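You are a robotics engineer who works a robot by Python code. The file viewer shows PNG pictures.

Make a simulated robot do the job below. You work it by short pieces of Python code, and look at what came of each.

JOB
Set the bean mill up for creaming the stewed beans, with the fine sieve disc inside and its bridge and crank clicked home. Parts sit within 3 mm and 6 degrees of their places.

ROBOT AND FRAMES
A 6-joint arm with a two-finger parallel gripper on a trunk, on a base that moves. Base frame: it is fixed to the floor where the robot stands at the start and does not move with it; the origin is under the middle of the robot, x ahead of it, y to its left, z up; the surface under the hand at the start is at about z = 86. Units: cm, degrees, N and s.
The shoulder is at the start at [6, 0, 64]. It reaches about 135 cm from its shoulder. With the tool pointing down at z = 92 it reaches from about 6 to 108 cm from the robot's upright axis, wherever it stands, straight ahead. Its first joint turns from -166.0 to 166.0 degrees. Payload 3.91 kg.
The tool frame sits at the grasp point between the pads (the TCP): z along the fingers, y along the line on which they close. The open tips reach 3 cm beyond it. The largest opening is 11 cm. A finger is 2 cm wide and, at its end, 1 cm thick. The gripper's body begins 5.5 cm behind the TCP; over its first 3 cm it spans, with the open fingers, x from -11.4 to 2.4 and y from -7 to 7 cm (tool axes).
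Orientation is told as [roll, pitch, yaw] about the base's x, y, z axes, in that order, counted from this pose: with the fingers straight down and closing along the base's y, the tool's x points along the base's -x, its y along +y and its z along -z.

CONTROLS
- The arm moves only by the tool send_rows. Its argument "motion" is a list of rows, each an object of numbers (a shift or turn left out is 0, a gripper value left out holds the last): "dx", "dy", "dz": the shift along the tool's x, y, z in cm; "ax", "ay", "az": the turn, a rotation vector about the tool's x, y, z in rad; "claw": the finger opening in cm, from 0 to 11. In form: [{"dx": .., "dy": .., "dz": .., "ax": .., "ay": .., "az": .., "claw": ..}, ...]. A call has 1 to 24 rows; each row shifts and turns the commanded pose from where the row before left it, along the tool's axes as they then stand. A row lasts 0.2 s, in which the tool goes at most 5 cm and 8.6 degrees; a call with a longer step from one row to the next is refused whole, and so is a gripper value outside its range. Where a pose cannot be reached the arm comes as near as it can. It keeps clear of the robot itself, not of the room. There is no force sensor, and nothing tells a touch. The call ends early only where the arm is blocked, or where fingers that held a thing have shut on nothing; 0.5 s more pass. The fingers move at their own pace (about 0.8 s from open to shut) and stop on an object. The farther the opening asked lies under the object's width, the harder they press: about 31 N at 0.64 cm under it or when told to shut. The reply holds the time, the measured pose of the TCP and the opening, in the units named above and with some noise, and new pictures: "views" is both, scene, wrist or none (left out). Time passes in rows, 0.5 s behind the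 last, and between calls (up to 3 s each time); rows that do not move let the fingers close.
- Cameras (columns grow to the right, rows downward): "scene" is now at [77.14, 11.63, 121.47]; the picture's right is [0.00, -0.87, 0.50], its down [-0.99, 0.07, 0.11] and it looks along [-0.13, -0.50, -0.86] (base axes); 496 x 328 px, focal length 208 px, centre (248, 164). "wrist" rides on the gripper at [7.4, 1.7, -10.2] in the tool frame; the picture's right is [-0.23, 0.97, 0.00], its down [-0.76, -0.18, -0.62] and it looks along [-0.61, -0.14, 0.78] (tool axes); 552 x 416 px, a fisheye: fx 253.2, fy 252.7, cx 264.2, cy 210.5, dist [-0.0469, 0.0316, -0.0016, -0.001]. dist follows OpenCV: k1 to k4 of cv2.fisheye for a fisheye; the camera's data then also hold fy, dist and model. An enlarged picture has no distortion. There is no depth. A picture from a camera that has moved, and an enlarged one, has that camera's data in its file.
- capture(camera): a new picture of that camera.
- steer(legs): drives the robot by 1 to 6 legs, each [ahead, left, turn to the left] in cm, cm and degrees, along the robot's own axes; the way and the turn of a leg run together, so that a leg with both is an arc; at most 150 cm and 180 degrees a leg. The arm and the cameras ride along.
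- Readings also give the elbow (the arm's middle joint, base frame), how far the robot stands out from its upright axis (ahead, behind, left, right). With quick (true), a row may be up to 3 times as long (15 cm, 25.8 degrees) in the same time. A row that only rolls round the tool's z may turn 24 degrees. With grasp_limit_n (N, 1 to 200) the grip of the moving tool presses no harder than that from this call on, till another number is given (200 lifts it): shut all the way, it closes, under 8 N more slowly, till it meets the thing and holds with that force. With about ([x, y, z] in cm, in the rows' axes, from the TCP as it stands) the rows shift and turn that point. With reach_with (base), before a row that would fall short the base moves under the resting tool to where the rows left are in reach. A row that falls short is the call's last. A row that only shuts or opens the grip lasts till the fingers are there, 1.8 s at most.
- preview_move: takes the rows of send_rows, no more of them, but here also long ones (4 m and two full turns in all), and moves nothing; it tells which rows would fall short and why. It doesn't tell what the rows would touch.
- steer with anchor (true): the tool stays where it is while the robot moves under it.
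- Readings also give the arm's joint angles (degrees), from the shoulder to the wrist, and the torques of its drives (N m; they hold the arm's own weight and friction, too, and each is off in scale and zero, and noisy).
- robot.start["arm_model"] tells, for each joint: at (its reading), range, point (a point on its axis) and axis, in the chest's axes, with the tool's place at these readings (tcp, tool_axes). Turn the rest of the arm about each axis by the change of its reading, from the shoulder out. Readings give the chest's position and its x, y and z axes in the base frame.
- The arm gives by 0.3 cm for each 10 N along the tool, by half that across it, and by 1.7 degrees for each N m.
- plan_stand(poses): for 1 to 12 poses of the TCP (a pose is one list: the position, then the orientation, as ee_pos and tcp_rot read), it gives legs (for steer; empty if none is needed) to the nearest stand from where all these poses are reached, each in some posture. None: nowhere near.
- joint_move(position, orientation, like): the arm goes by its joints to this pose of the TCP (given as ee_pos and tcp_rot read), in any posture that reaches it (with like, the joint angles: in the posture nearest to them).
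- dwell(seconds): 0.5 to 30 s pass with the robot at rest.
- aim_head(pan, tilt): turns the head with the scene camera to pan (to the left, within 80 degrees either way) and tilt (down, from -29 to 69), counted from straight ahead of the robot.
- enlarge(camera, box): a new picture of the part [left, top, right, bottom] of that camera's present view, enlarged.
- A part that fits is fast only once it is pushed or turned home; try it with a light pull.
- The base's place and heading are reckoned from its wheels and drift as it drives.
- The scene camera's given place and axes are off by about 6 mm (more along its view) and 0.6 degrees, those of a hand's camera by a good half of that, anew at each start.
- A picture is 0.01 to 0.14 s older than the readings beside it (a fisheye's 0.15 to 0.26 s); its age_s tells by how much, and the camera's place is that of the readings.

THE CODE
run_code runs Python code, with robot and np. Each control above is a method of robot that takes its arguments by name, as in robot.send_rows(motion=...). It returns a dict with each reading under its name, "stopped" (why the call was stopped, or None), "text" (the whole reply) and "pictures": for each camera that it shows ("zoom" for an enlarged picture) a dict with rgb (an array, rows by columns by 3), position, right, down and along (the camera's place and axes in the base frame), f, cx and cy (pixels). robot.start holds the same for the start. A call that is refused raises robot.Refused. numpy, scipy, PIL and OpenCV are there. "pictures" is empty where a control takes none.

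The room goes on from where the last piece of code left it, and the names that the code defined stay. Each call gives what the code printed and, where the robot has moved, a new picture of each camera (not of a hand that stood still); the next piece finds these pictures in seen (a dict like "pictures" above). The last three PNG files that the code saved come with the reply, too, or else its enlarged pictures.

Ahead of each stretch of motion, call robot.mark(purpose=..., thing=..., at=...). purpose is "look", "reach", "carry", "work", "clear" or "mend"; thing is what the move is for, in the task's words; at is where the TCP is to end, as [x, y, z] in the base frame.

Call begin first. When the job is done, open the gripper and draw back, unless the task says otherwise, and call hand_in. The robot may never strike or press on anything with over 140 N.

Request:
begin()

```text
The code runs in /workdir/runs/start0.
time_s: 0.0
ee_pos: [67.36, 16.53, 117.08]
tcp_rot: [0.0, -0.1, 0.0]
finger_gap: 11.02
joint angles: [-15.1, 5.6, 0.0, 73.1, 0.0, 101.1, 15.1]
joint torques: [-0.92, -34.88, -4.76, -17.49, -0.14, -0.36, -0.6]
elbow: [15.96, 2.67, 122.6]
robot x, y, heading: [-0.19, -0.12, -0.0]
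stands out: [79.6, 30.5, 30.5, 30.5]
chest position: [6.11, 0.05, 64.01]
chest axes: [[1.0, 0.0, -0.0034], [0.0, 1.0, -0.0006], [0.0034, 0.0006, 1.0]]
head pan, tilt: [-30.0, 7.4]
at 0 s; pictures: scene, wrist
```

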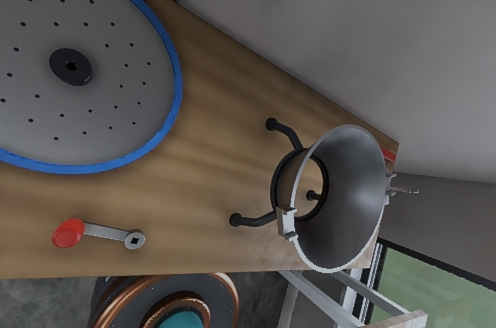

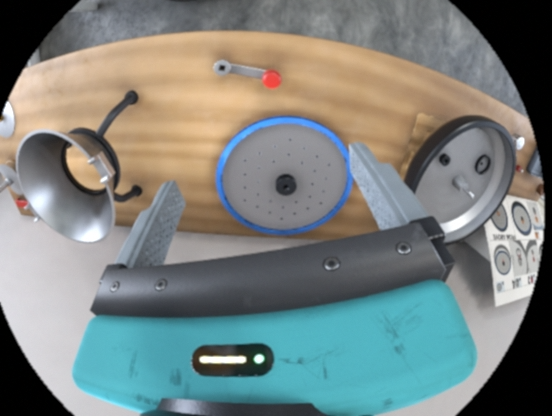

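```python
import json
for k,v in robot.start.items():
    if k!='pictures': print(k, v)
for c,p in robot.start['pictures'].items():
    print(c,{k:v for k,v in p.items() if k!='rgb'})
from PIL import Image
Image.fromarray(robot.start['pictures']['wrist']['rgb']).resize((1104,832),Image.LANCZOS).save('w.png')
Image.fromarray(robot.start['pictures']['scene']['rgb']).resize((992,656),Image.LANCZOS).save('s.png')
```

```text
stopped None
text time_s: 0.0
ee_pos: [67.36, 16.53, 117.08]
tcp_rot: [0.0, -0.1, 0.0]
finger_gap: 11.02
joint angles: [-15.1, 5.6, 0.0, 73.1, 0.0, 101.1, 15.1]
joint torques: [-0.92, -34.88, -4.76, -17.49, -0.14, -0.36, -0.6]
elbow: [15.96, 2.67, 122.6]
robot x, y, heading: [-0.19, -0.12, -0.0]
stands out: [79.6, 30.5, 30.5, 30.5]
chest position: [6.11, 0.05, 64.01]
chest axes: [[1.0, 0.0, -0.0034], [0.0, 1.0, -0.0006], [0.0034, 0.0006, 1.0]]
head pan, tilt: [-30.0, 7.4]
time_s 0.0
ee_pos [67.36, 16.53, 117.08]
tcp_rot [0.0, -0.1, 0.0]
finger_gap 11.02
joint angles [-15.1, 5.6, 0.0, 73.1, 0.0, 101.1, 15.1]
joint torques [-0.92, -34.88, -4.76, -17.49, -0.14, -0.36, -0.6]
elbow [15.96, 2.67, 122.6]
robot x, y, heading [-0.19, -0.12, -0.0]
stands out [79.6, 30.5, 30.5, 30.5]
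chest position [6.11, 0.05, 64.01]
chest axes [[1.0, 0.0, -0.0034], [0.0, 1.0, -0.0006], [0.0034, 0.0006, 1.0]]
head pan, tilt [-30.0, 7.4]
arm_model {'at': [-15.1, 5.59, 0.0, 73.15, 0.02, 101.12, 15.12], 'range': [[-164.0, 164.0], [-84.0, 118.0], [0.0, 0.0], [2.0, 147.0], [-164.0, 164.0], [-115.0, 115.0], [-172.0, 172.0]], 'point': [[-0.16, -0.03, -14.93], [-0.21, -0.04, 0.07], [1.4, 0.4, 17.78], [9.6, 2.62, 58.66], [25.28, 6.86, 66.67], [60.49, 16.36, 74.06], [60.53, 16.37, 67.06]], 'axis': [[0.0034, 0.0006, -1.0], [-0.2606, 0.9655, -0.0002], [0.0, 0.0, 0.0], [-0.2606, 0.9655, -0.0002], [0.9462, 0.2554, 0.1987], [-0.2606, 0.9654, 0.0001], [0.0058, 0.0016, -1.0]], 'slides': [False, False, False, False, False, False, False], 'tcp': [60.61, 16.39, 53.56], 'tool_axes': [[-1.0, 0.0003, -0.0058], [0.0003, 1.0, 0.0016], [0.0058, 0.0016, -1.0]]}
scene {'position': array([ 77.14,  11.63, 121.47]), 'right': array([ 2.00e-04, -8.66e-01,  5.00e-01]), 'down': array([-0.9915,  0.065 ,  0.1129]), 'along': array([-0.1303, -0.4957, -0.8586]), 'f': 207.5, 'cx': 248.0, 'cy': 164.0, 'age_s': 0.121}
wrist {'position': array([ 59.93,  18.25, 127.15]), 'right': array([ 0.2291,  0.9734, -0.0019]), 'down': array([ 0.7617, -0.1781,  0.6229]), 'along': array([ 0.606 , -0.1442, -0.7822]), 'f': 253.2, 'cx': 264.2, 'cy': 210.5, 'fy': 252.7, 'dist': array([-0.0469,  0.0316, -0.0016, -0.001 ]), 'model': 'fisheye', 'age_s': 0.187}
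at 0 s; pictures: w.png, s.png
```

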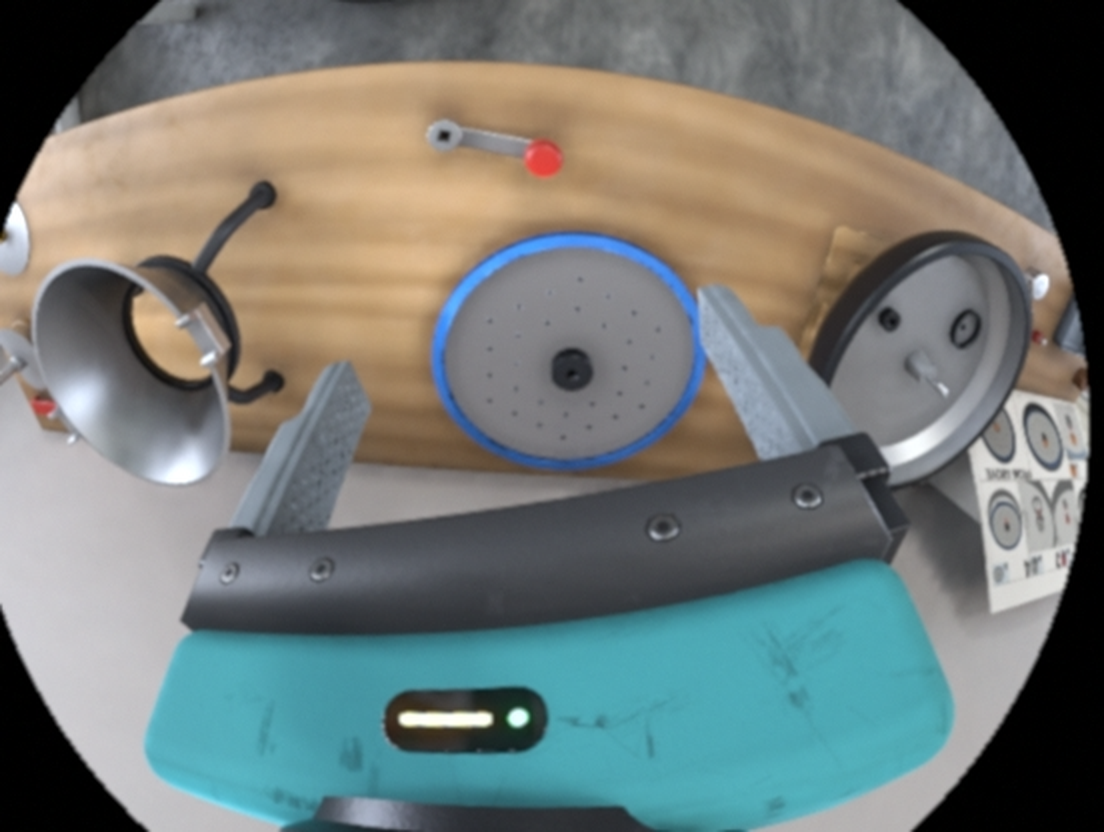

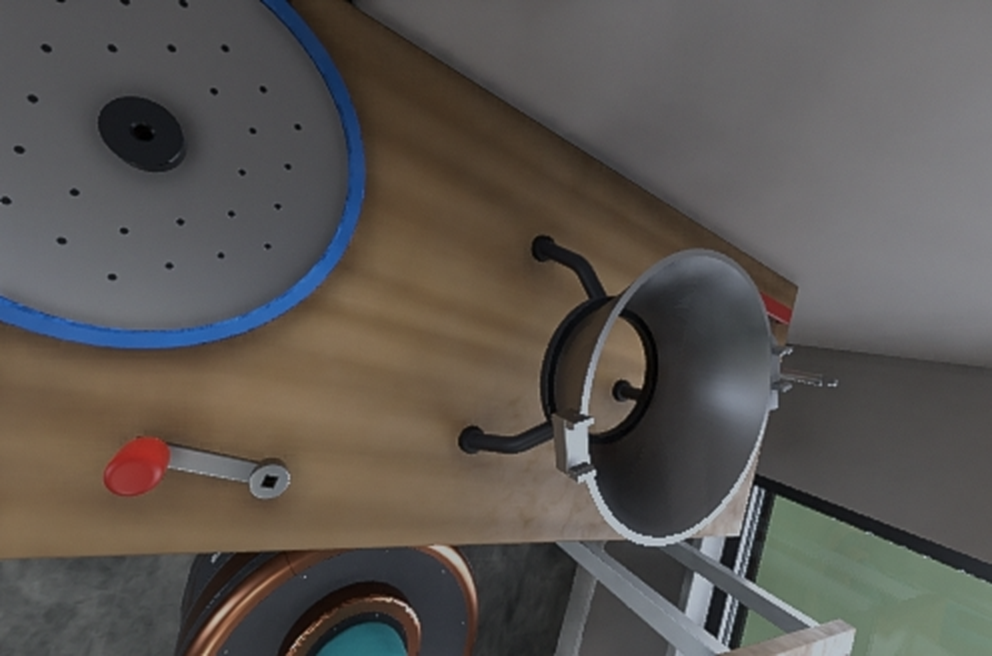

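```python
def zoom(cam, box, name):
    r = robot.enlarge(camera=cam, box=box)
    p = r['pictures']['zoom']
    Image.fromarray(p['rgb']).save(name)
    print(name, p['rgb'].shape, {k:v for k,v in p.items() if k!='rgb'})
    return p
z1=zoom('wrist',[440,170,552,320],'z1.png')
z2=zoom('wrist',[0,80,130,250],'z2.png')
z3=zoom('wrist',[400,100,552,250],'z3.png')
```

```text
z1.png (552, 552, 3) {'position': array([ 59.93,  18.25, 127.15]), 'right': array([ 0.2291,  0.9734, -0.0019]), 'down': array([ 0.7617, -0.1781,  0.6229]), 'along': array([ 0.606 , -0.1442, -0.7822]), 'f': 128.7, 'cx': 275.8, 'cy': 275.8, 'age_s': 0.187}
z2.png (552, 552, 3) {'position': array([ 59.93,  18.25, 127.15]), 'right': array([ 0.2291,  0.9734, -0.0019]), 'down': array([ 0.7617, -0.1781,  0.6229]), 'along': array([ 0.606 , -0.1442, -0.7822]), 'f': 228.4, 'cx': 489.7, 'cy': 489.7, 'age_s': 0.187}
z3.png (552, 552, 3) {'position': array([ 59.93,  18.25, 127.15]), 'right': array([ 0.2291,  0.9734, -0.0019]), 'down': array([ 0.7617, -0.1781,  0.6229]), 'along': array([ 0.606 , -0.1442, -0.7822]), 'f': 128.7, 'cx': 275.8, 'cy': 275.8, 'age_s': 0.187}
at 0 s; pictures: z1.png, z2.png, z3.png
```

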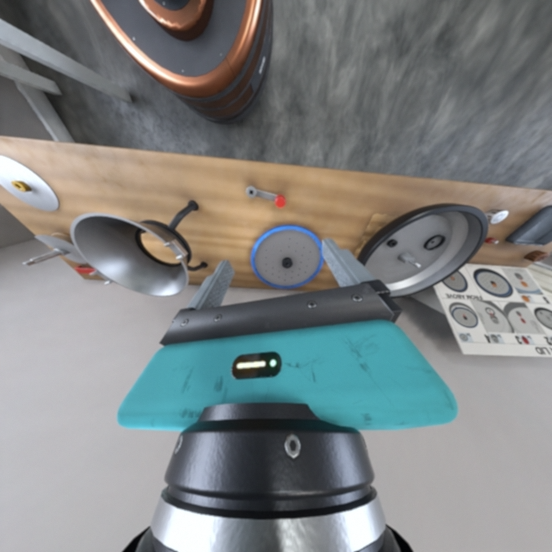

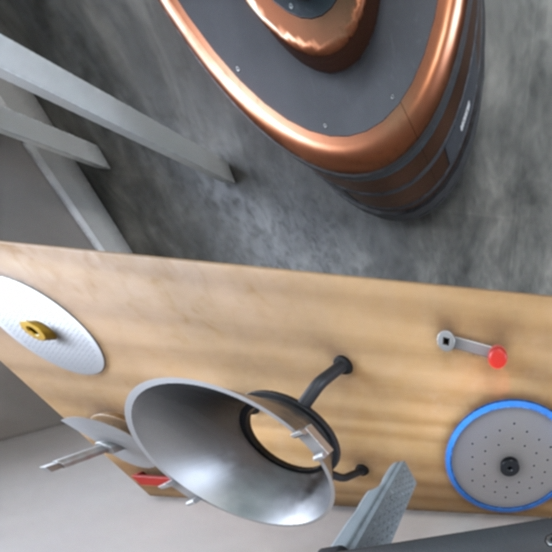

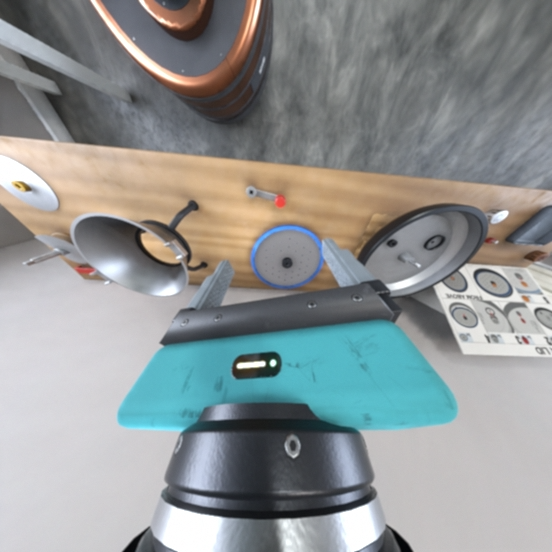

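```python
robot.mark(purpose='look', thing='instruction sheet and parts on the counter', at=[67.36,16.53,117.08])
r=robot.aim_head(pan=55, tilt=0)
print(r['text'])
p=r['pictures']['scene']; print({k:v for k,v in p.items() if k!='rgb'})
sc_left=p
```

```text
time_s: 2.0
ee_pos: [67.38, 16.5, 117.05]
tcp_rot: [0.0, 0.0, 0.0]
finger_gap: 11.02
joint angles: [-15.1, 5.6, 0.0, 73.1, 0.0, 101.2, 15.1]
joint torques: [-0.72, -35.41, -5.04, -17.53, -0.14, -0.34, -0.54]
elbow: [15.96, 2.67, 122.6]
robot x, y, heading: [-0.19, -0.12, -0.0]
stands out: [80.1, 30.5, 30.5, 30.5]
chest position: [6.11, 0.05, 64.01]
chest axes: [[1.0, 0.0, -0.0034], [0.0, 1.0, -0.0007], [0.0034, 0.0007, 1.0]]
head pan, tilt: [55.1, 0.1]
{'position': array([ 78.42,  24.39, 124.45]), 'right': array([-0.0017, -0.5727, -0.8198]), 'down': array([-1.0e+00, -9.0e-04,  2.7e-03]), 'along': array([-0.0023,  0.8198, -0.5727]), 'f': 207.5, 'cx': 248.0, 'cy': 164.0, 'age_s': 0.112}
at 2 s; pictures: scene, wrist
```

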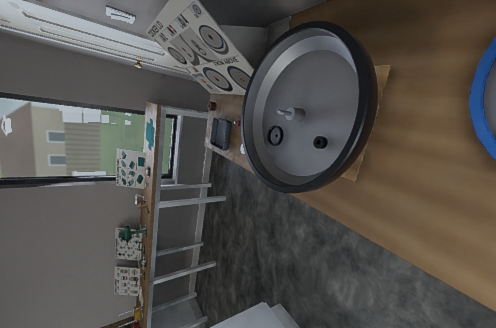

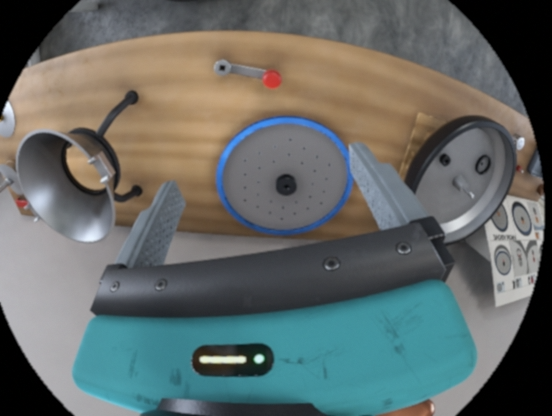

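```python
z1=zoom('scene',[140,0,260,100],'z1.png')
z2=zoom('scene',[190,90,270,170],'z2.png')
z3=zoom('scene',[90,130,190,328],'z3.png')
```

```text
z1.png (328, 496, 3) {'position': array([ 78.42,  24.39, 124.45]), 'right': array([-0.0017, -0.5727, -0.8198]), 'down': array([-1.0e+00, -9.0e-04,  2.7e-03]), 'along': array([-0.0023,  0.8198, -0.5727]), 'f': 680.5, 'cx': 405.4, 'cy': 537.9, 'age_s': 0.112}
z2.png (328, 496, 3) {'position': array([ 78.42,  24.39, 124.45]), 'right': array([-0.0017, -0.5727, -0.8198]), 'down': array([-1.0e+00, -9.0e-04,  2.7e-03]), 'along': array([-0.0023,  0.8198, -0.5727]), 'f': 850.7, 'cx': 321.8, 'cy': 303.4, 'age_s': 0.112}
z3.png (328, 496, 3) {'position': array([ 78.42,  24.39, 124.45]), 'right': array([-0.0017, -0.5727, -0.8198]), 'down': array([-1.0e+00, -9.0e-04,  2.7e-03]), 'along': array([-0.0023,  0.8198, -0.5727]), 'f': 343.7, 'cx': 410.8, 'cy': 56.3, 'age_s': 0.112}
at 2 s; pictures: z1.png, z2.png, z3.png
```

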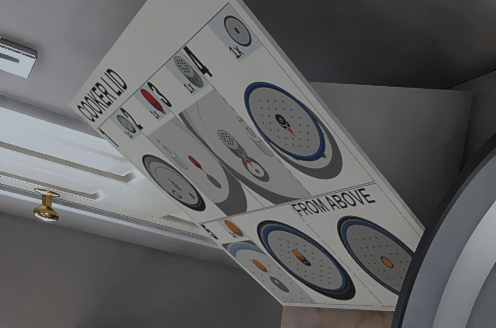

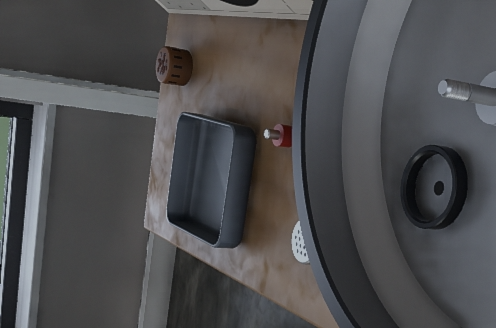

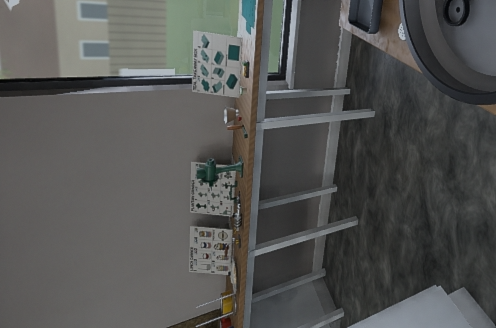

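```python
r=robot.aim_head(pan=-62, tilt=10)
print(r['text'])
p=r['pictures']['scene']; print({k:v for k,v in p.items() if k!='rgb'})
sc_right=p
```

```text
time_s: 4.3
ee_pos: [67.38, 16.5, 117.05]
tcp_rot: [0.0, 0.0, 0.0]
finger_gap: 11.02
joint angles: [-15.1, 5.6, 0.0, 73.1, 0.0, 101.2, 15.1]
joint torques: [-0.67, -34.46, -4.49, -17.78, -0.3, -0.3, -0.6]
elbow: [15.96, 2.67, 122.6]
robot x, y, heading: [-0.19, -0.12, -0.0]
stands out: [79.5, 30.5, 30.5, 30.5]
chest position: [6.11, 0.05, 64.01]
chest axes: [[1.0, 0.0, -0.0034], [0.0, 1.0, -0.0006], [0.0034, 0.0006, 1.0]]
head pan, tilt: [-62.0, 10.1]
{'position': array([ 76.72,   7.81, 125.31]), 'right': array([ 0.0015, -0.4693,  0.883 ]), 'down': array([-0.9844,  0.1545,  0.0838]), 'along': array([-0.1757, -0.8694, -0.4618]), 'f': 207.5, 'cx': 248.0, 'cy': 164.0, 'age_s': 0.141}
at 4 s; pictures: scene, wrist
```

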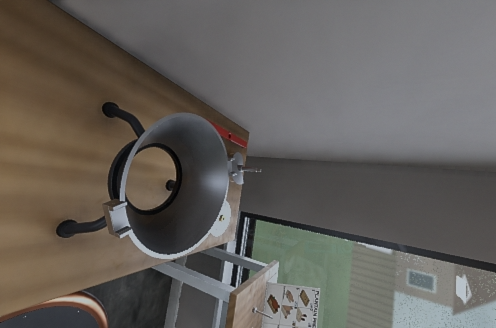

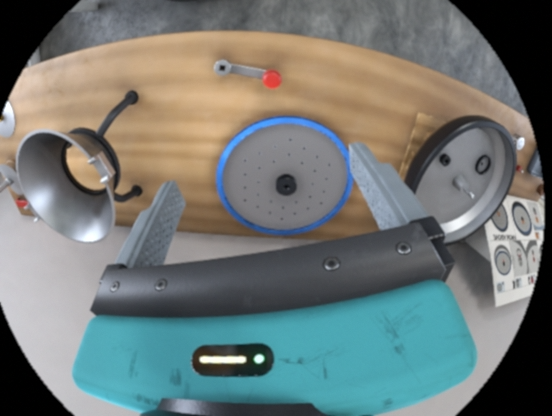

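```python
z1=zoom('scene',[190,110,280,190],'z1.png')
z2=zoom('scene',[180,175,270,255],'z2.png')
z3=zoom('scene',[85,180,165,260],'z3.png')
```

```text
z1.png (328, 496, 3) {'position': array([ 76.72,   7.81, 125.31]), 'right': array([ 0.0015, -0.4693,  0.883 ]), 'down': array([-0.9844,  0.1545,  0.0838]), 'along': array([-0.1757, -0.8694, -0.4618]), 'f': 850.7, 'cx': 301.3, 'cy': 221.4, 'age_s': 0.141}
z2.png (328, 496, 3) {'position': array([ 76.72,   7.81, 125.31]), 'right': array([ 0.0015, -0.4693,  0.883 ]), 'down': array([-0.9844,  0.1545,  0.0838]), 'along': array([-0.1757, -0.8694, -0.4618]), 'f': 850.7, 'cx': 342.3, 'cy': -45.1, 'age_s': 0.141}
z3.png (328, 496, 3) {'position': array([ 76.72,   7.81, 125.31]), 'right': array([ 0.0015, -0.4693,  0.883 ]), 'down': array([-0.9844,  0.1545,  0.0838]), 'along': array([-0.1757, -0.8694, -0.4618]), 'f': 850.7, 'cx': 752.3, 'cy': -65.6, 'age_s': 0.141}
at 4 s; pictures: z1.png, z2.png, z3.png
```

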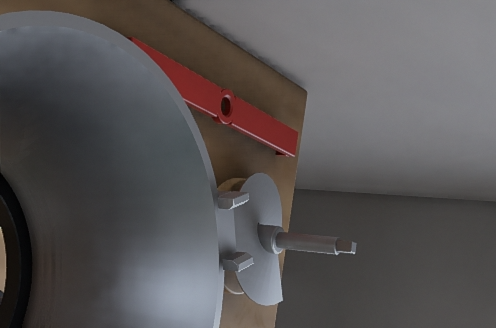

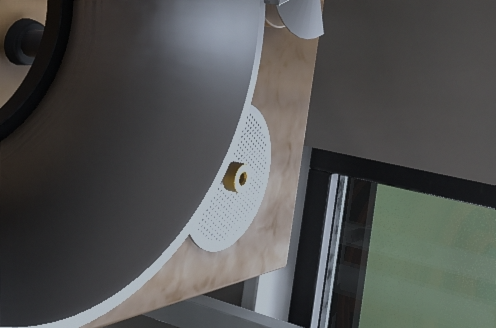

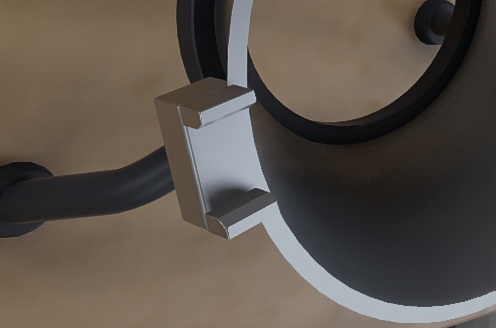

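```python
import cv2
from scipy.spatial.transform import Rotation as Rot
from scipy.optimize import least_squares
np.set_printoptions(precision=3, suppress=True)
def ray(p,u,v):
    if p.get('model')=='fisheye':
        K=np.array([[p['f'],0,p['cx']],[0,p['fy'],p['cy']],[0,0,1]])
        xd=(u-p['cx'])/p['f']; yd=(v-p['cy'])/p['fy']; td=np.hypot(xd,yd); t=td; k=p['dist']
        for _ in range(30):
            t=t-(t*(1+k[0]*t**2+k[1]*t**4+k[2]*t**6+k[3]*t**8)-td)/(1+3*k[0]*t**2+5*k[1]*t**4+7*k[2]*t**6+9*k[3]*t**8)
        c=np.array([np.sin(t)*xd/max(td,1e-9),np.sin(t)*yd/max(td,1e-9),np.cos(t)])
    else:
        c=np.array([(u-p['cx'])/p['f'],(v-p['cy'])/p['f'],1.0])
    d=c[0]*np.array(p['right'])+c[1]*np.array(p['down'])+c[2]*np.array(p['along'])
    return np.array(p['position'],float), d/np.linalg.norm(d)
def proj(p,X):
    X=np.atleast_2d(X)-np.array(p['position'])
    x=X@np.array(p['right']); y=X@np.array(p['down']); z=X@np.array(p['along'])
    if p.get('model')=='fisheye':
        r=np.hypot(x,y); t=np.arctan2(r,z); k=p['dist']
        td=t*(1+k[0]*t**2+k[1]*t**4+k[2]*t**6+k[3]*t**8)
        return np.c_[p['cx']+p['f']*td*x/np.maximum(r,1e-9), p['cy']+p['fy']*td*y/np.maximum(r,1e-9)]
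    return np.c_[p['cx']+p['f']*x/z, p['cy']+p['f']*y/z]
def onz(p,u,v,z):
    o,d=ray(p,u,v); return o+d*(z-o[2])/d[2]
def tri(obs):
    A=np.zeros((3,3)); b=np.zeros(3); R=[]
    for p,u,v in obs:
        o,d=ray(p,u,v); M=np.eye(3)-np.outer(d,d); A+=M; b+=M@o; R.append((o,M))
    X=np.linalg.solve(A,b)
    return X,[round(float(np.linalg.norm(M@(X-o))),2) for o,M in R]
S0=robot.start['pictures']['scene']; W0=robot.start['pictures']['wrist']
print('crank hub',tri([(S0,134.5,239.5),(W0,222,67.5)]))
print('crank knob',tri([(S0,66,236),(W0,272,79)]))
print('foot1',tri([(S0,236,219.5),(W0,131,97.5),(sc_right,65,229)]))
print('foot2',tri([(S0,271,124),(W0,136,191),(sc_right,110,109)]))
print('lug near',tri([(S0,288,222),(W0,102,165),(sc_right,118,218)]))
zr1,zr2,zr3=z1,z2,z3
print('disc hub',onz(zr2,243,178,88))
print('bridge hole',onz(zr1,227,106,88), onz(zr1,297,143,88))
print('rotor base',onz(zr1,262,238,90))
print('table corner',onz(zr1,307,91,86),onz(zr2,286,266,86))
```

```text
crank hub (array([62.122, 11.455, 88.327]), [0.24, 0.24])
crank knob (array([65.493, 18.302, 90.908]), [0.31, 0.31])
foot1 (array([61.545, -5.122, 87.746]), [0.1, 0.28, 0.34])
foot2 (array([ 79.632, -13.63 ,  87.281]), [0.18, 0.37, 0.2])
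lug near (array([ 66.942,  -4.343, 103.065]), [0.2, 0.07, 0.16])
disc hub [ 46.891 -45.39   88.   ]
bridge hole [ 73.852 -49.778  88.   ] [ 70.03  -61.559  88.   ]
rotor base [ 62.977 -51.729  90.   ]
table corner [ 74.641 -67.352  86.   ] [ 33.7   -54.965  86.   ]
at 4 s; pictures: none, as the robot has not moved
```

```python
R0=np.diag([-1.,1,-1])
def Rof(rpy): return Rot.from_euler('xyz',rpy,degrees=True).as_matrix()@R0
def rpyof(R): return Rot.from_matrix(R@R0.T).as_euler('xyz',degrees=True)
class St: pass
st=St(); st.p=np.array([67.37,16.51,117.06]); st.R=Rof([0,0,0]); st.claw=11.; st.last=r
def brief(r):
    print('t',r['time_s'],'pos',r['ee_pos'],'rot',r['tcp_rot'],'gap',r['finger_gap'],'stopped',r['stopped']); print('  q',r['joint angles'],'tau',r['joint torques'],'cmd',st.p,rpyof(st.R))
def rows_from(poses,claws=None):
    p,R=st.p.copy(),st.R.copy(); rows=[]
    for i,(q,Q) in enumerate(poses):
        d=R.T@(np.array(q)-p); a=Rot.from_matrix(R.T@Q).as_rotvec()
        row=dict(dx=float(d[0]),dy=float(d[1]),dz=float(d[2]),ax=float(a[0]),ay=float(a[1]),az=float(a[2]))
        if claws is not None and claws[i] is not None: row['claw']=float(claws[i])
        rows.append(row); p,R=np.array(q,float),Q
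    return rows
def path(pts,rpy=None,v=3.5,w=6.5,n=None,rspan=(0,1),round_=4.0):
    # smooth path through via points, eased at both ends
    P=np.array([st.p]+[np.array(x,float) for x in pts])
    Q=[P[0]]
    for i in range(1,len(P)-1):
        a,b,c=P[i-1],P[i],P[i+1]
        ra=min(round_,0.48*np.linalg.norm(b-a)); rc=min(round_,0.48*np.linalg.norm(c-b))
        A=b+(a-b)/max(np.linalg.norm(a-b),1e-9)*ra; C=b+(c-b)/max(np.linalg.norm(c-b),1e-9)*rc
        for t in np.linspace(0,1,9): Q.append((1-t)**2*A+2*t*(1-t)*b+t*t*C)
    Q.append(P[-1]); Q=np.array(Q)
    s=np.r_[0,np.cumsum(np.linalg.norm(np.diff(Q,axis=0),axis=1))]; L=s[-1]
    R1=st.R if rpy is None else (Rof(rpy) if np.shape(rpy)==(3,) else np.array(rpy))
    rv=Rot.from_matrix(st.R.T@R1).as_rotvec(); ang=np.degrees(np.linalg.norm(rv))
    if n is None: n=int(max(1,np.ceil(max(L/v,ang/w/(rspan[1]-rspan[0])))))+(2 if (L>v or ang>w) else 0)
    wt=np.ones(n)
    if n>=5: wt[0]=wt[-1]=0.3; wt[1]=wt[-2]=0.7
    elif n>=3: wt[0]=wt[-1]=0.5
    u=np.cumsum(wt)/wt.sum(); out=[]
    for t in u:
        q=np.array([np.interp(t*L,s,Q[:,k]) for k in range(3)]) if L>1e-9 else Q[-1]
        tr=np.clip((t-rspan[0])/(rspan[1]-rspan[0]),0,1)
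        out.append((q,st.R@Rot.from_rotvec(rv*tr).as_matrix()))
    return out
def send(poses,claw=None,views='none',**kw):
    claws=None
    if claw is not None:
        claws=claw if isinstance(claw,list) else [claw]*len(poses)
    r=None
    for i in range(0,len(poses),24):
        ch=poses[i:i+24]; rows=rows_from(ch,None if claws is None else claws[i:i+24])
        r=robot.send_rows(motion=rows,views=views if i+24>=len(poses) else 'none',**kw)
        st.last=r
        if r['stopped']:
            print('STOPPED',r['text']); st.p=np.array(r['ee_pos'],float); st.R=Rof(r['tcp_rot']); break
        st.p,st.R=np.array(ch[-1][0],float),ch[-1][1]
    brief(r); return r
def go(pts,rpy=None,claw=None,views='none',kw={},**k):
    if np.ndim(pts)==1: pts=[pts]
    return send(path(pts,rpy,**k),claw,views,**kw)
def cap(cam):
    return robot.capture(camera=cam)['pictures'][cam]
def zoom(cam, box, name=None, scale=2):
    p = robot.enlarge(camera=cam, box=[int(round(b)) for b in box])['pictures']['zoom']
    if name: save(p,name,scale)
    return p
def save(p,name,scale=2):
    im=Image.fromarray(p['rgb']); im.resize((im.width*scale,im.height*scale),Image.BICUBIC).save(name)
robot.mark(purpose='reach', thing='fine sieve disc', at=[47,-45,100])
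r=robot.aim_head(pan=0,tilt=10)
print({k:v for k,v in r['pictures']['scene'].items() if k!='rgb'})
A0=r['pictures']['scene']
uv=proj(A0,[63.8,14.8,88])[0]; print(uv)
A0c=zoom('scene',[uv[0]-45,uv[1]-30,uv[0]+45,uv[1]+30],'z1.png')
r=go([57,-13,120],views='both')
A1s=r['pictures']['scene']; A1w=r['pictures']['wrist']
print({k:v for k,v in A1s.items() if k!='rgb'})
```

```text
{'position': array([ 76.71,  16.52, 120.07]), 'right': array([-0.   , -1.   ,  0.001]), 'down': array([-0.984,  0.001,  0.176]), 'along': array([-0.176, -0.001, -0.984]), 'f': 207.5, 'cx': 248.0, 'cy': 164.0, 'age_s': 0.129}
[258.285 207.196]
t 9.3 pos [56.93, -13.02, 120.07] rot [0.0, 0.0, 0.0] gap 11.02 stopped None
  q [14.4, -4.4, 0.0, 80.9, 0.0, 103.4, -14.4] tau [-1.23, -23.51, -4.73, -17.82, -0.1, -0.33, -0.47] cmd [ 57. -13. 120.] [0. 0. 0.]
{'position': array([ 66.2 , -13.04, 123.13]), 'right': array([-0., -1.,  0.]), 'down': array([-0.984,  0.   ,  0.176]), 'along': array([-0.176, -0.   , -0.984]), 'f': 207.5, 'cx': 248.0, 'cy': 164.0, 'age_s': 0.138}
at 9 s; pictures: scene, wrist, z1.png
```

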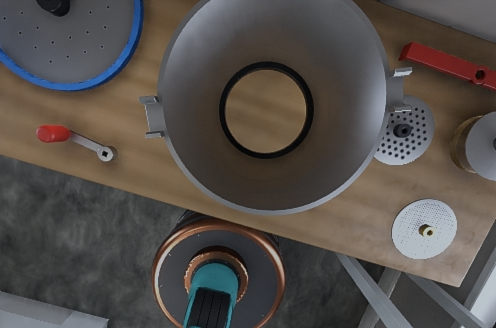

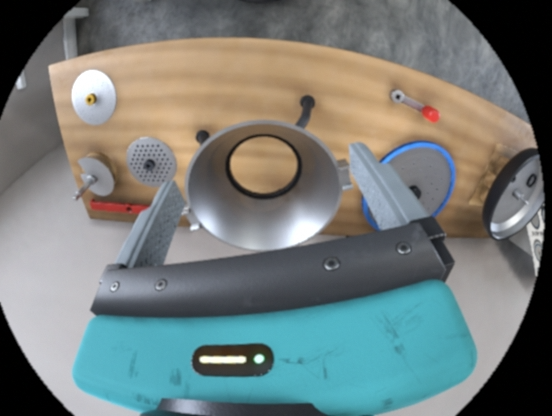

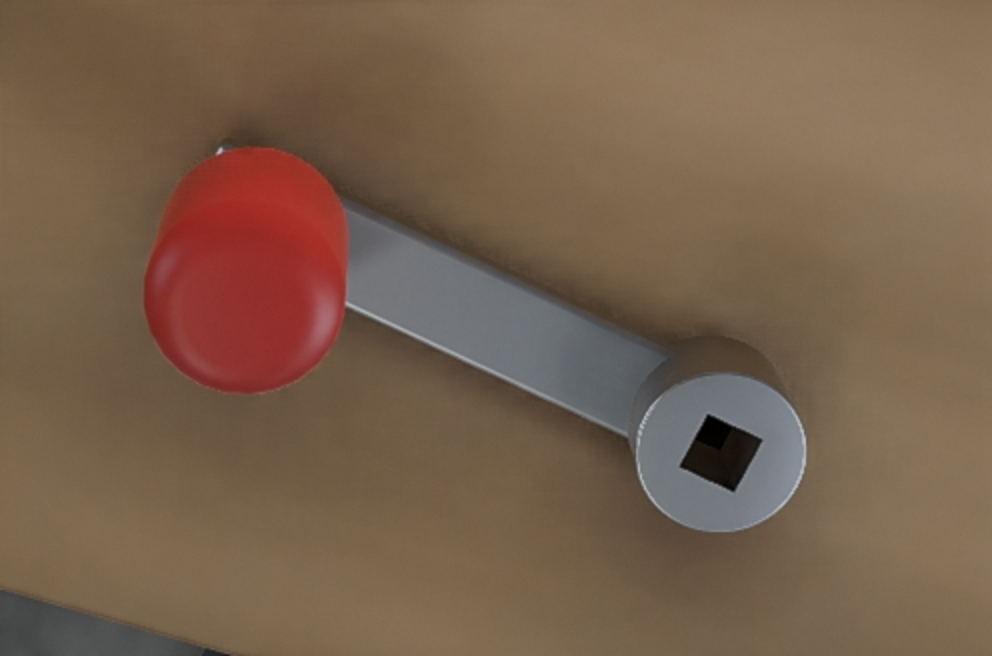

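```python
A1_ring=zoom('scene',[186,55,346,165],'z1.png')
A1_lugL=zoom('scene',[115,88,197,144],'z2.png')
A1_lugR=zoom('scene',[358,62,440,118],'z3.png')
```

```text
at 9 s; pictures: z1.png, z2.png, z3.png
```

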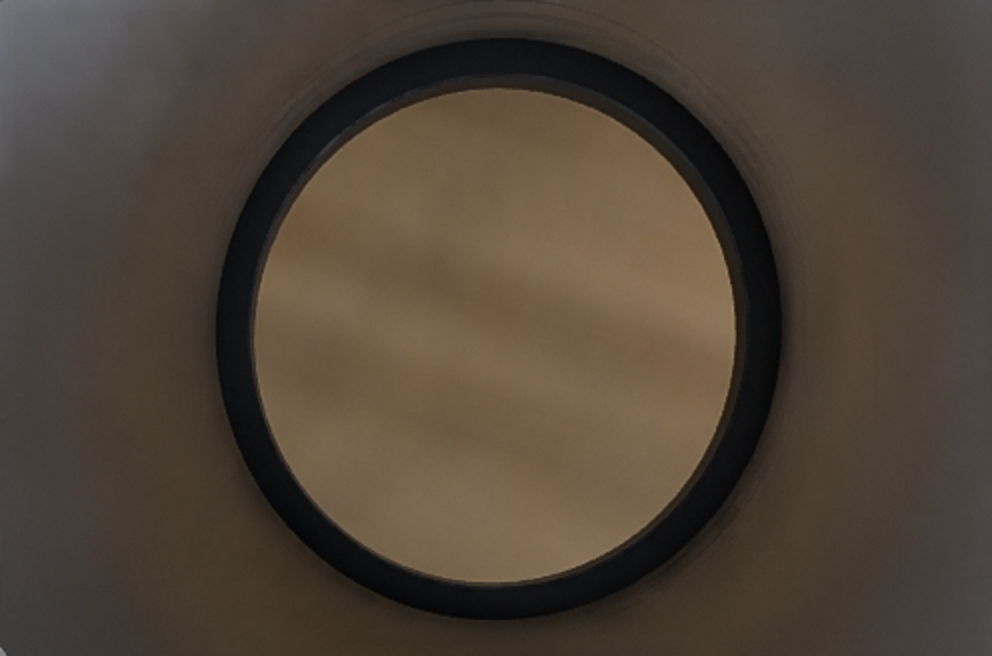

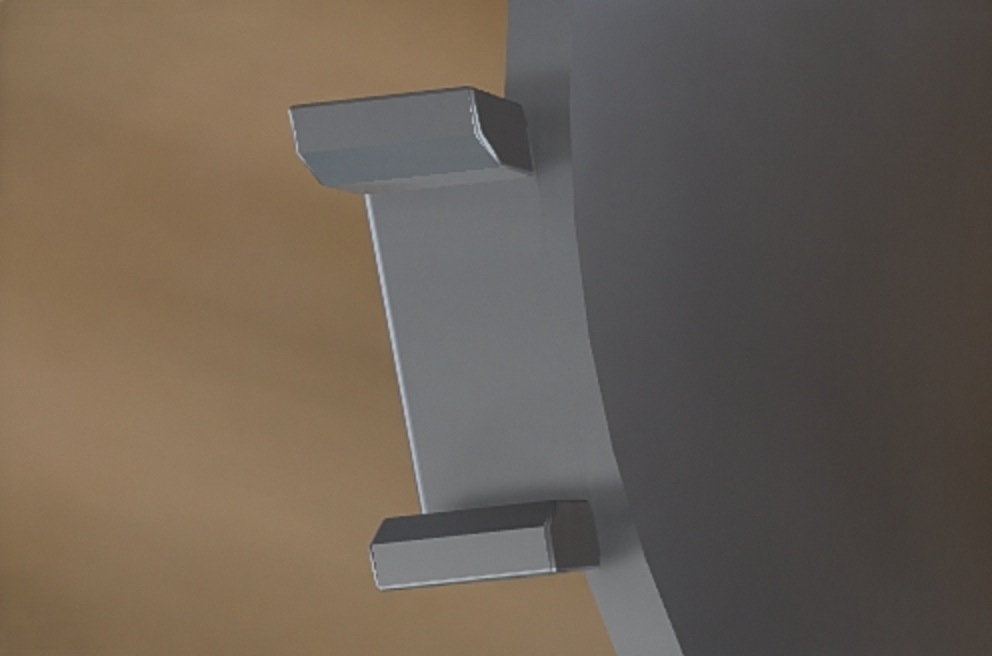

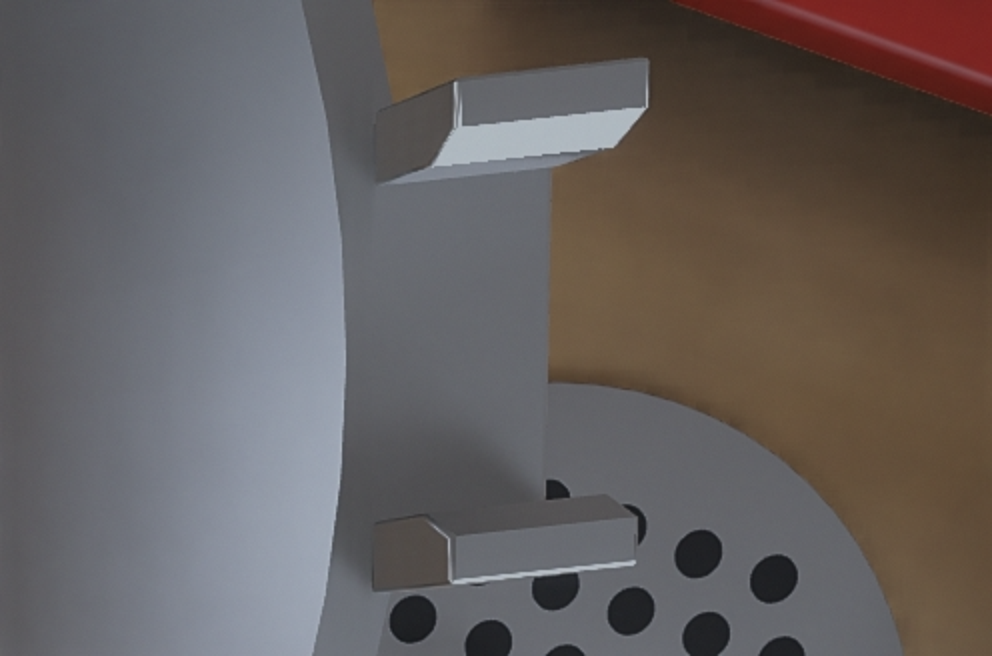

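```python
A1_wb=zoom('wrist',[175,95,360,260],'z1.png')
A1_disc=zoom('scene',[375,192,475,264],'z2.png')
A1_wp=zoom('wrist',[60,130,180,230],'z3.png')
```

```text
at 9 s; pictures: z1.png, z2.png, z3.png
```

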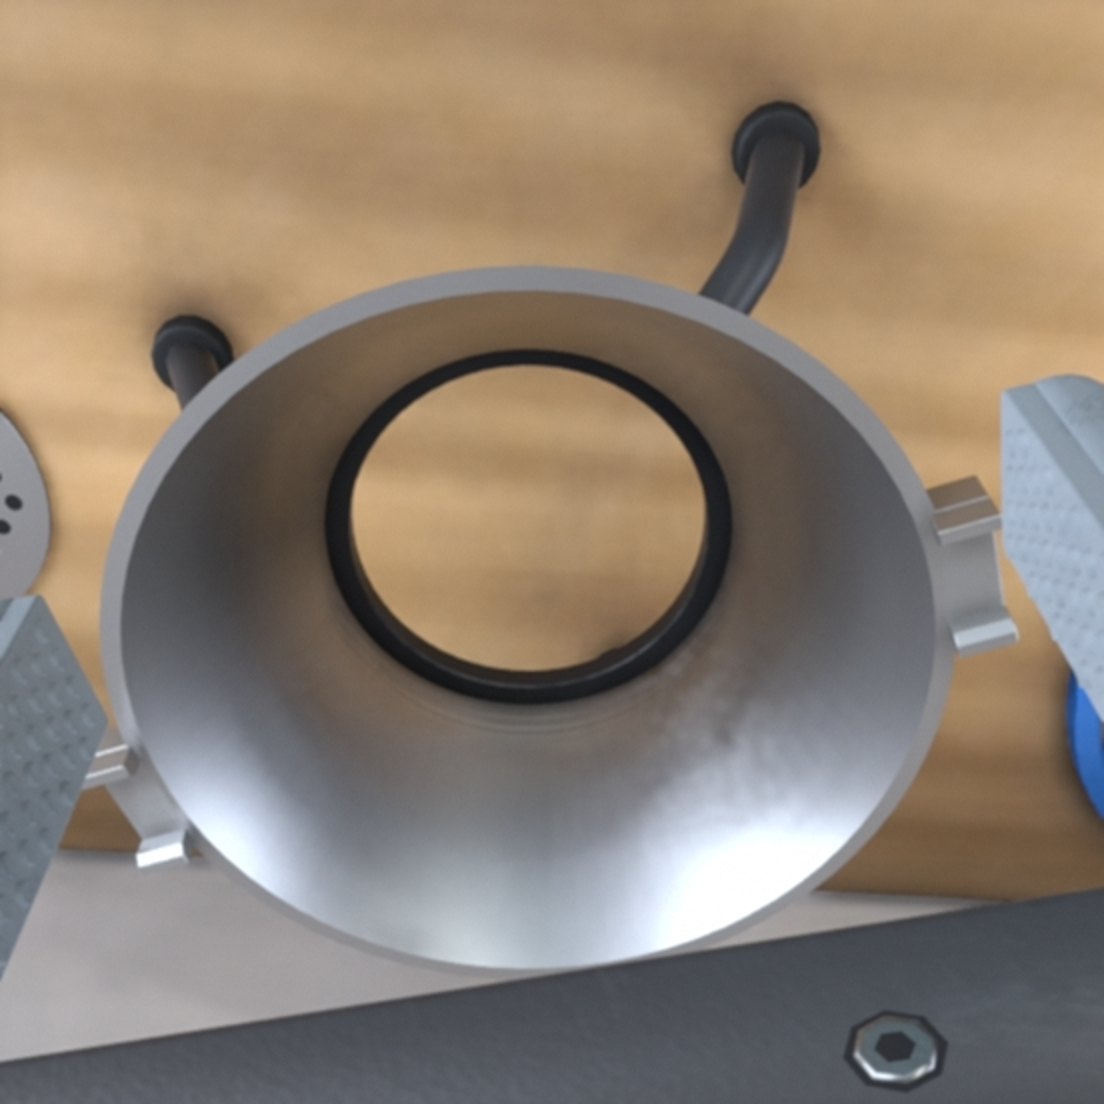

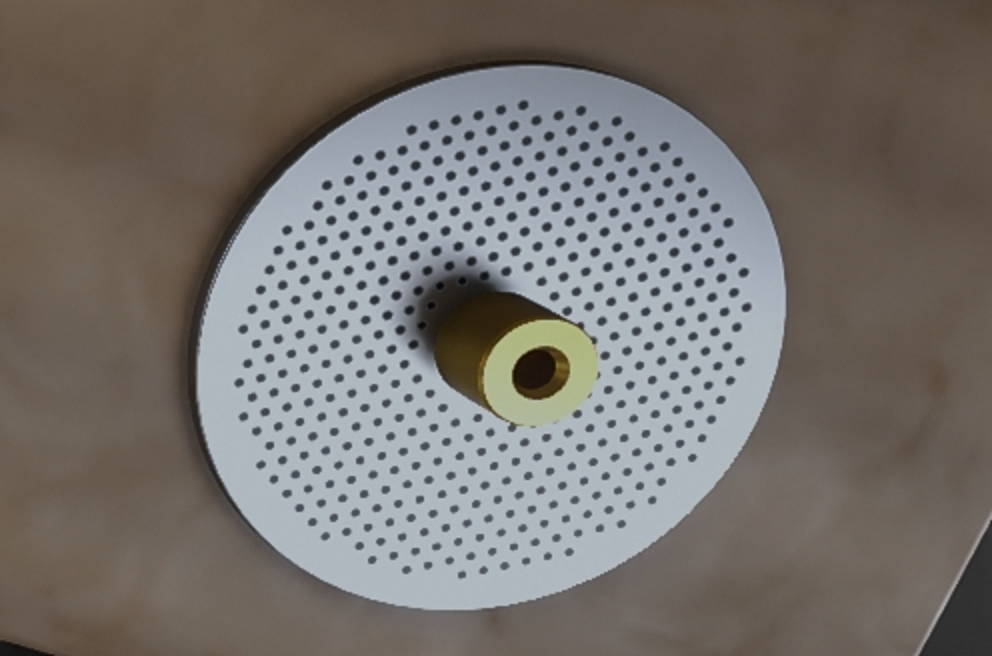

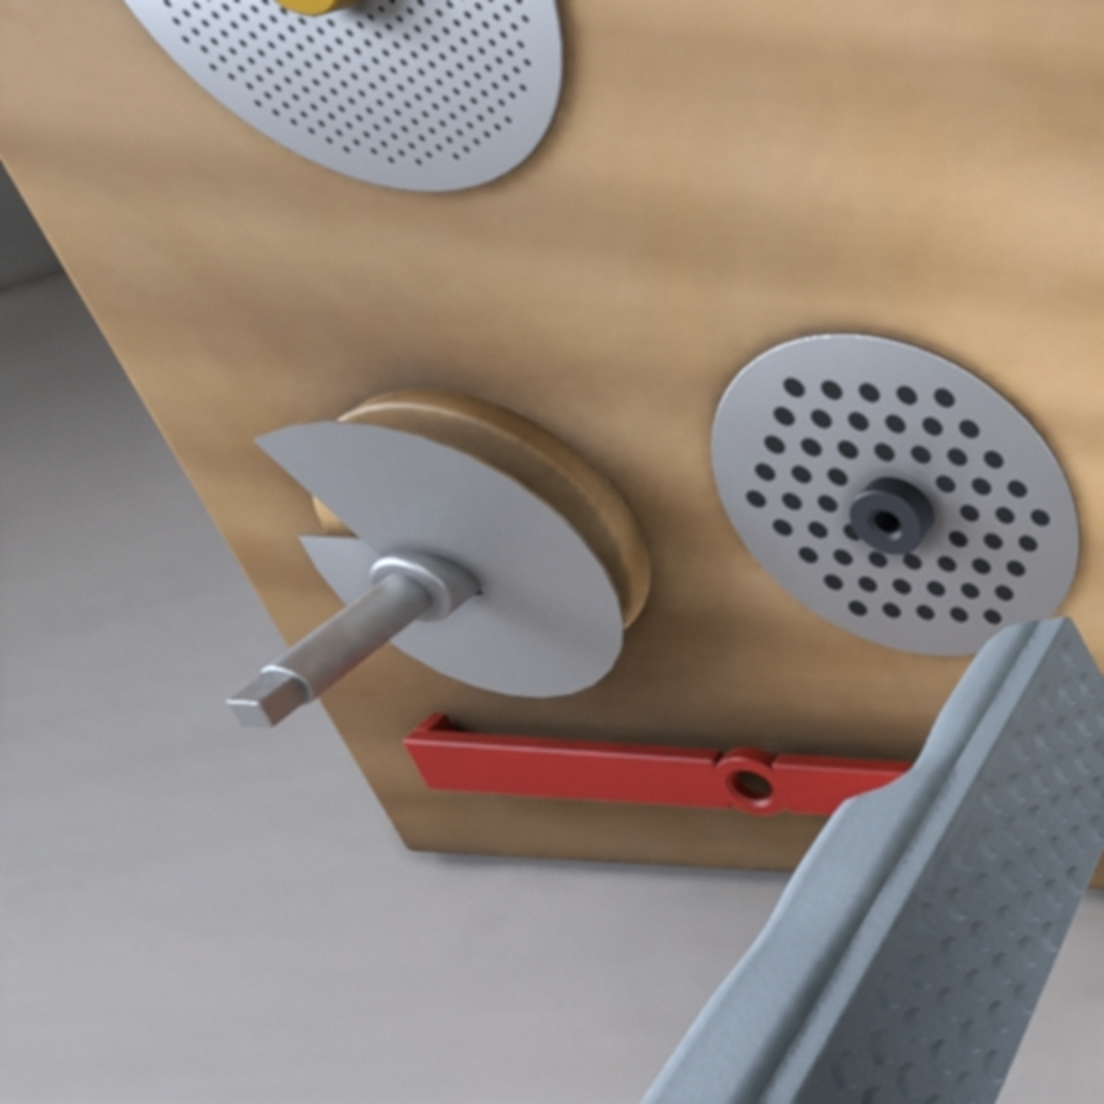

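```python
def zoom_at(cam,base,X,half,name=None,scale=2):
    uv=proj(base,X)[0]
    hx,hy=(half,half) if cam=='wrist' else (half*1.5,half)
    H,W=base['rgb'].shape[:2]
    box=[max(0,uv[0]-hx),max(0,uv[1]-hy),min(W,uv[0]+hx),min(H,uv[1]+hy)]
    return zoom(cam,box,name,scale)
def info(p): print({k:v for k,v in p.items() if k!='rgb'})
A1_wdisc=zoom('wrist',[58,62,130,134],'z1.png')
A1_wlugL=zoom('wrist',[315,135,385,205],'z2.png')
A1_wlugR=zoom('wrist',[150,170,220,240],'z3.png')
for p in (A1w,A1_wb,A1_wdisc,A1_wlugL,A1_wlugR,A1s,A1_ring,A1_disc): info(p)
print(robot.capture(camera='wrist').keys())
```

```text
{'position': array([ 49.51, -11.33, 130.2 ]), 'right': array([ 0.228,  0.974, -0.001]), 'down': array([ 0.762, -0.178,  0.622]), 'along': array([ 0.606, -0.142, -0.783]), 'f': 253.2, 'cx': 264.2, 'cy': 210.5, 'fy': 252.7, 'dist': array([-0.047,  0.032, -0.002, -0.001]), 'model': 'fisheye', 'age_s': 0.171}
{'position': array([ 49.51, -11.33, 130.2 ]), 'right': array([ 0.228,  0.974, -0.001]), 'down': array([ 0.762, -0.178,  0.622]), 'along': array([ 0.606, -0.142, -0.783]), 'f': 656.2, 'cx': 264.9, 'cy': 380.2, 'age_s': 0.171}
{'position': array([ 49.51, -11.33, 130.2 ]), 'right': array([ 0.228,  0.974, -0.001]), 'down': array([ 0.762, -0.178,  0.622]), 'along': array([ 0.606, -0.142, -0.783]), 'f': 779.2, 'cx': 1033.7, 'cy': 786.2, 'age_s': 0.171}
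{'position': array([ 49.51, -11.33, 130.2 ]), 'right': array([ 0.228,  0.974, -0.001]), 'down': array([ 0.762, -0.178,  0.622]), 'along': array([ 0.606, -0.142, -0.783]), 'f': 1626.5, 'cx': -331.2, 'cy': 570.1, 'age_s': 0.171}
{'position': array([ 49.51, -11.33, 130.2 ]), 'right': array([ 0.228,  0.974, -0.001]), 'down': array([ 0.762, -0.178,  0.622]), 'along': array([ 0.606, -0.142, -0.783]), 'f': 1735.7, 'cx': 858.1, 'cy': 317.4, 'age_s': 0.171}
{'position': array([ 66.2 , -13.04, 123.13]), 'right': array([-0., -1.,  0.]), 'down': array([-0.984,  0.   ,  0.176]), 'along': array([-0.176, -0.   , -0.984]), 'f': 207.5, 'cx': 248.0, 'cy': 164.0, 'age_s': 0.138}
{'position': array([ 66.2 , -13.04, 123.13]), 'right': array([-0., -1.,  0.]), 'down': array([-0.984,  0.   ,  0.176]), 'along': array([-0.176, -0.   , -0.984]), 'f': 618.7, 'cx': 194.3, 'cy': 325.0, 'age_s': 0.138}
{'position': array([ 66.2 , -13.04, 123.13]), 'right': array([-0., -1.,  0.]), 'down': array([-0.984,  0.   ,  0.176]), 'along': array([-0.176, -0.   , -0.984]), 'f': 945.2, 'cx': -558.3, 'cy': -127.6, 'age_s': 0.138}
dict_keys(['stopped', 'text', 'taken', 'pictures'])
at 9 s; pictures: z1.png, z2.png, z3.png
```

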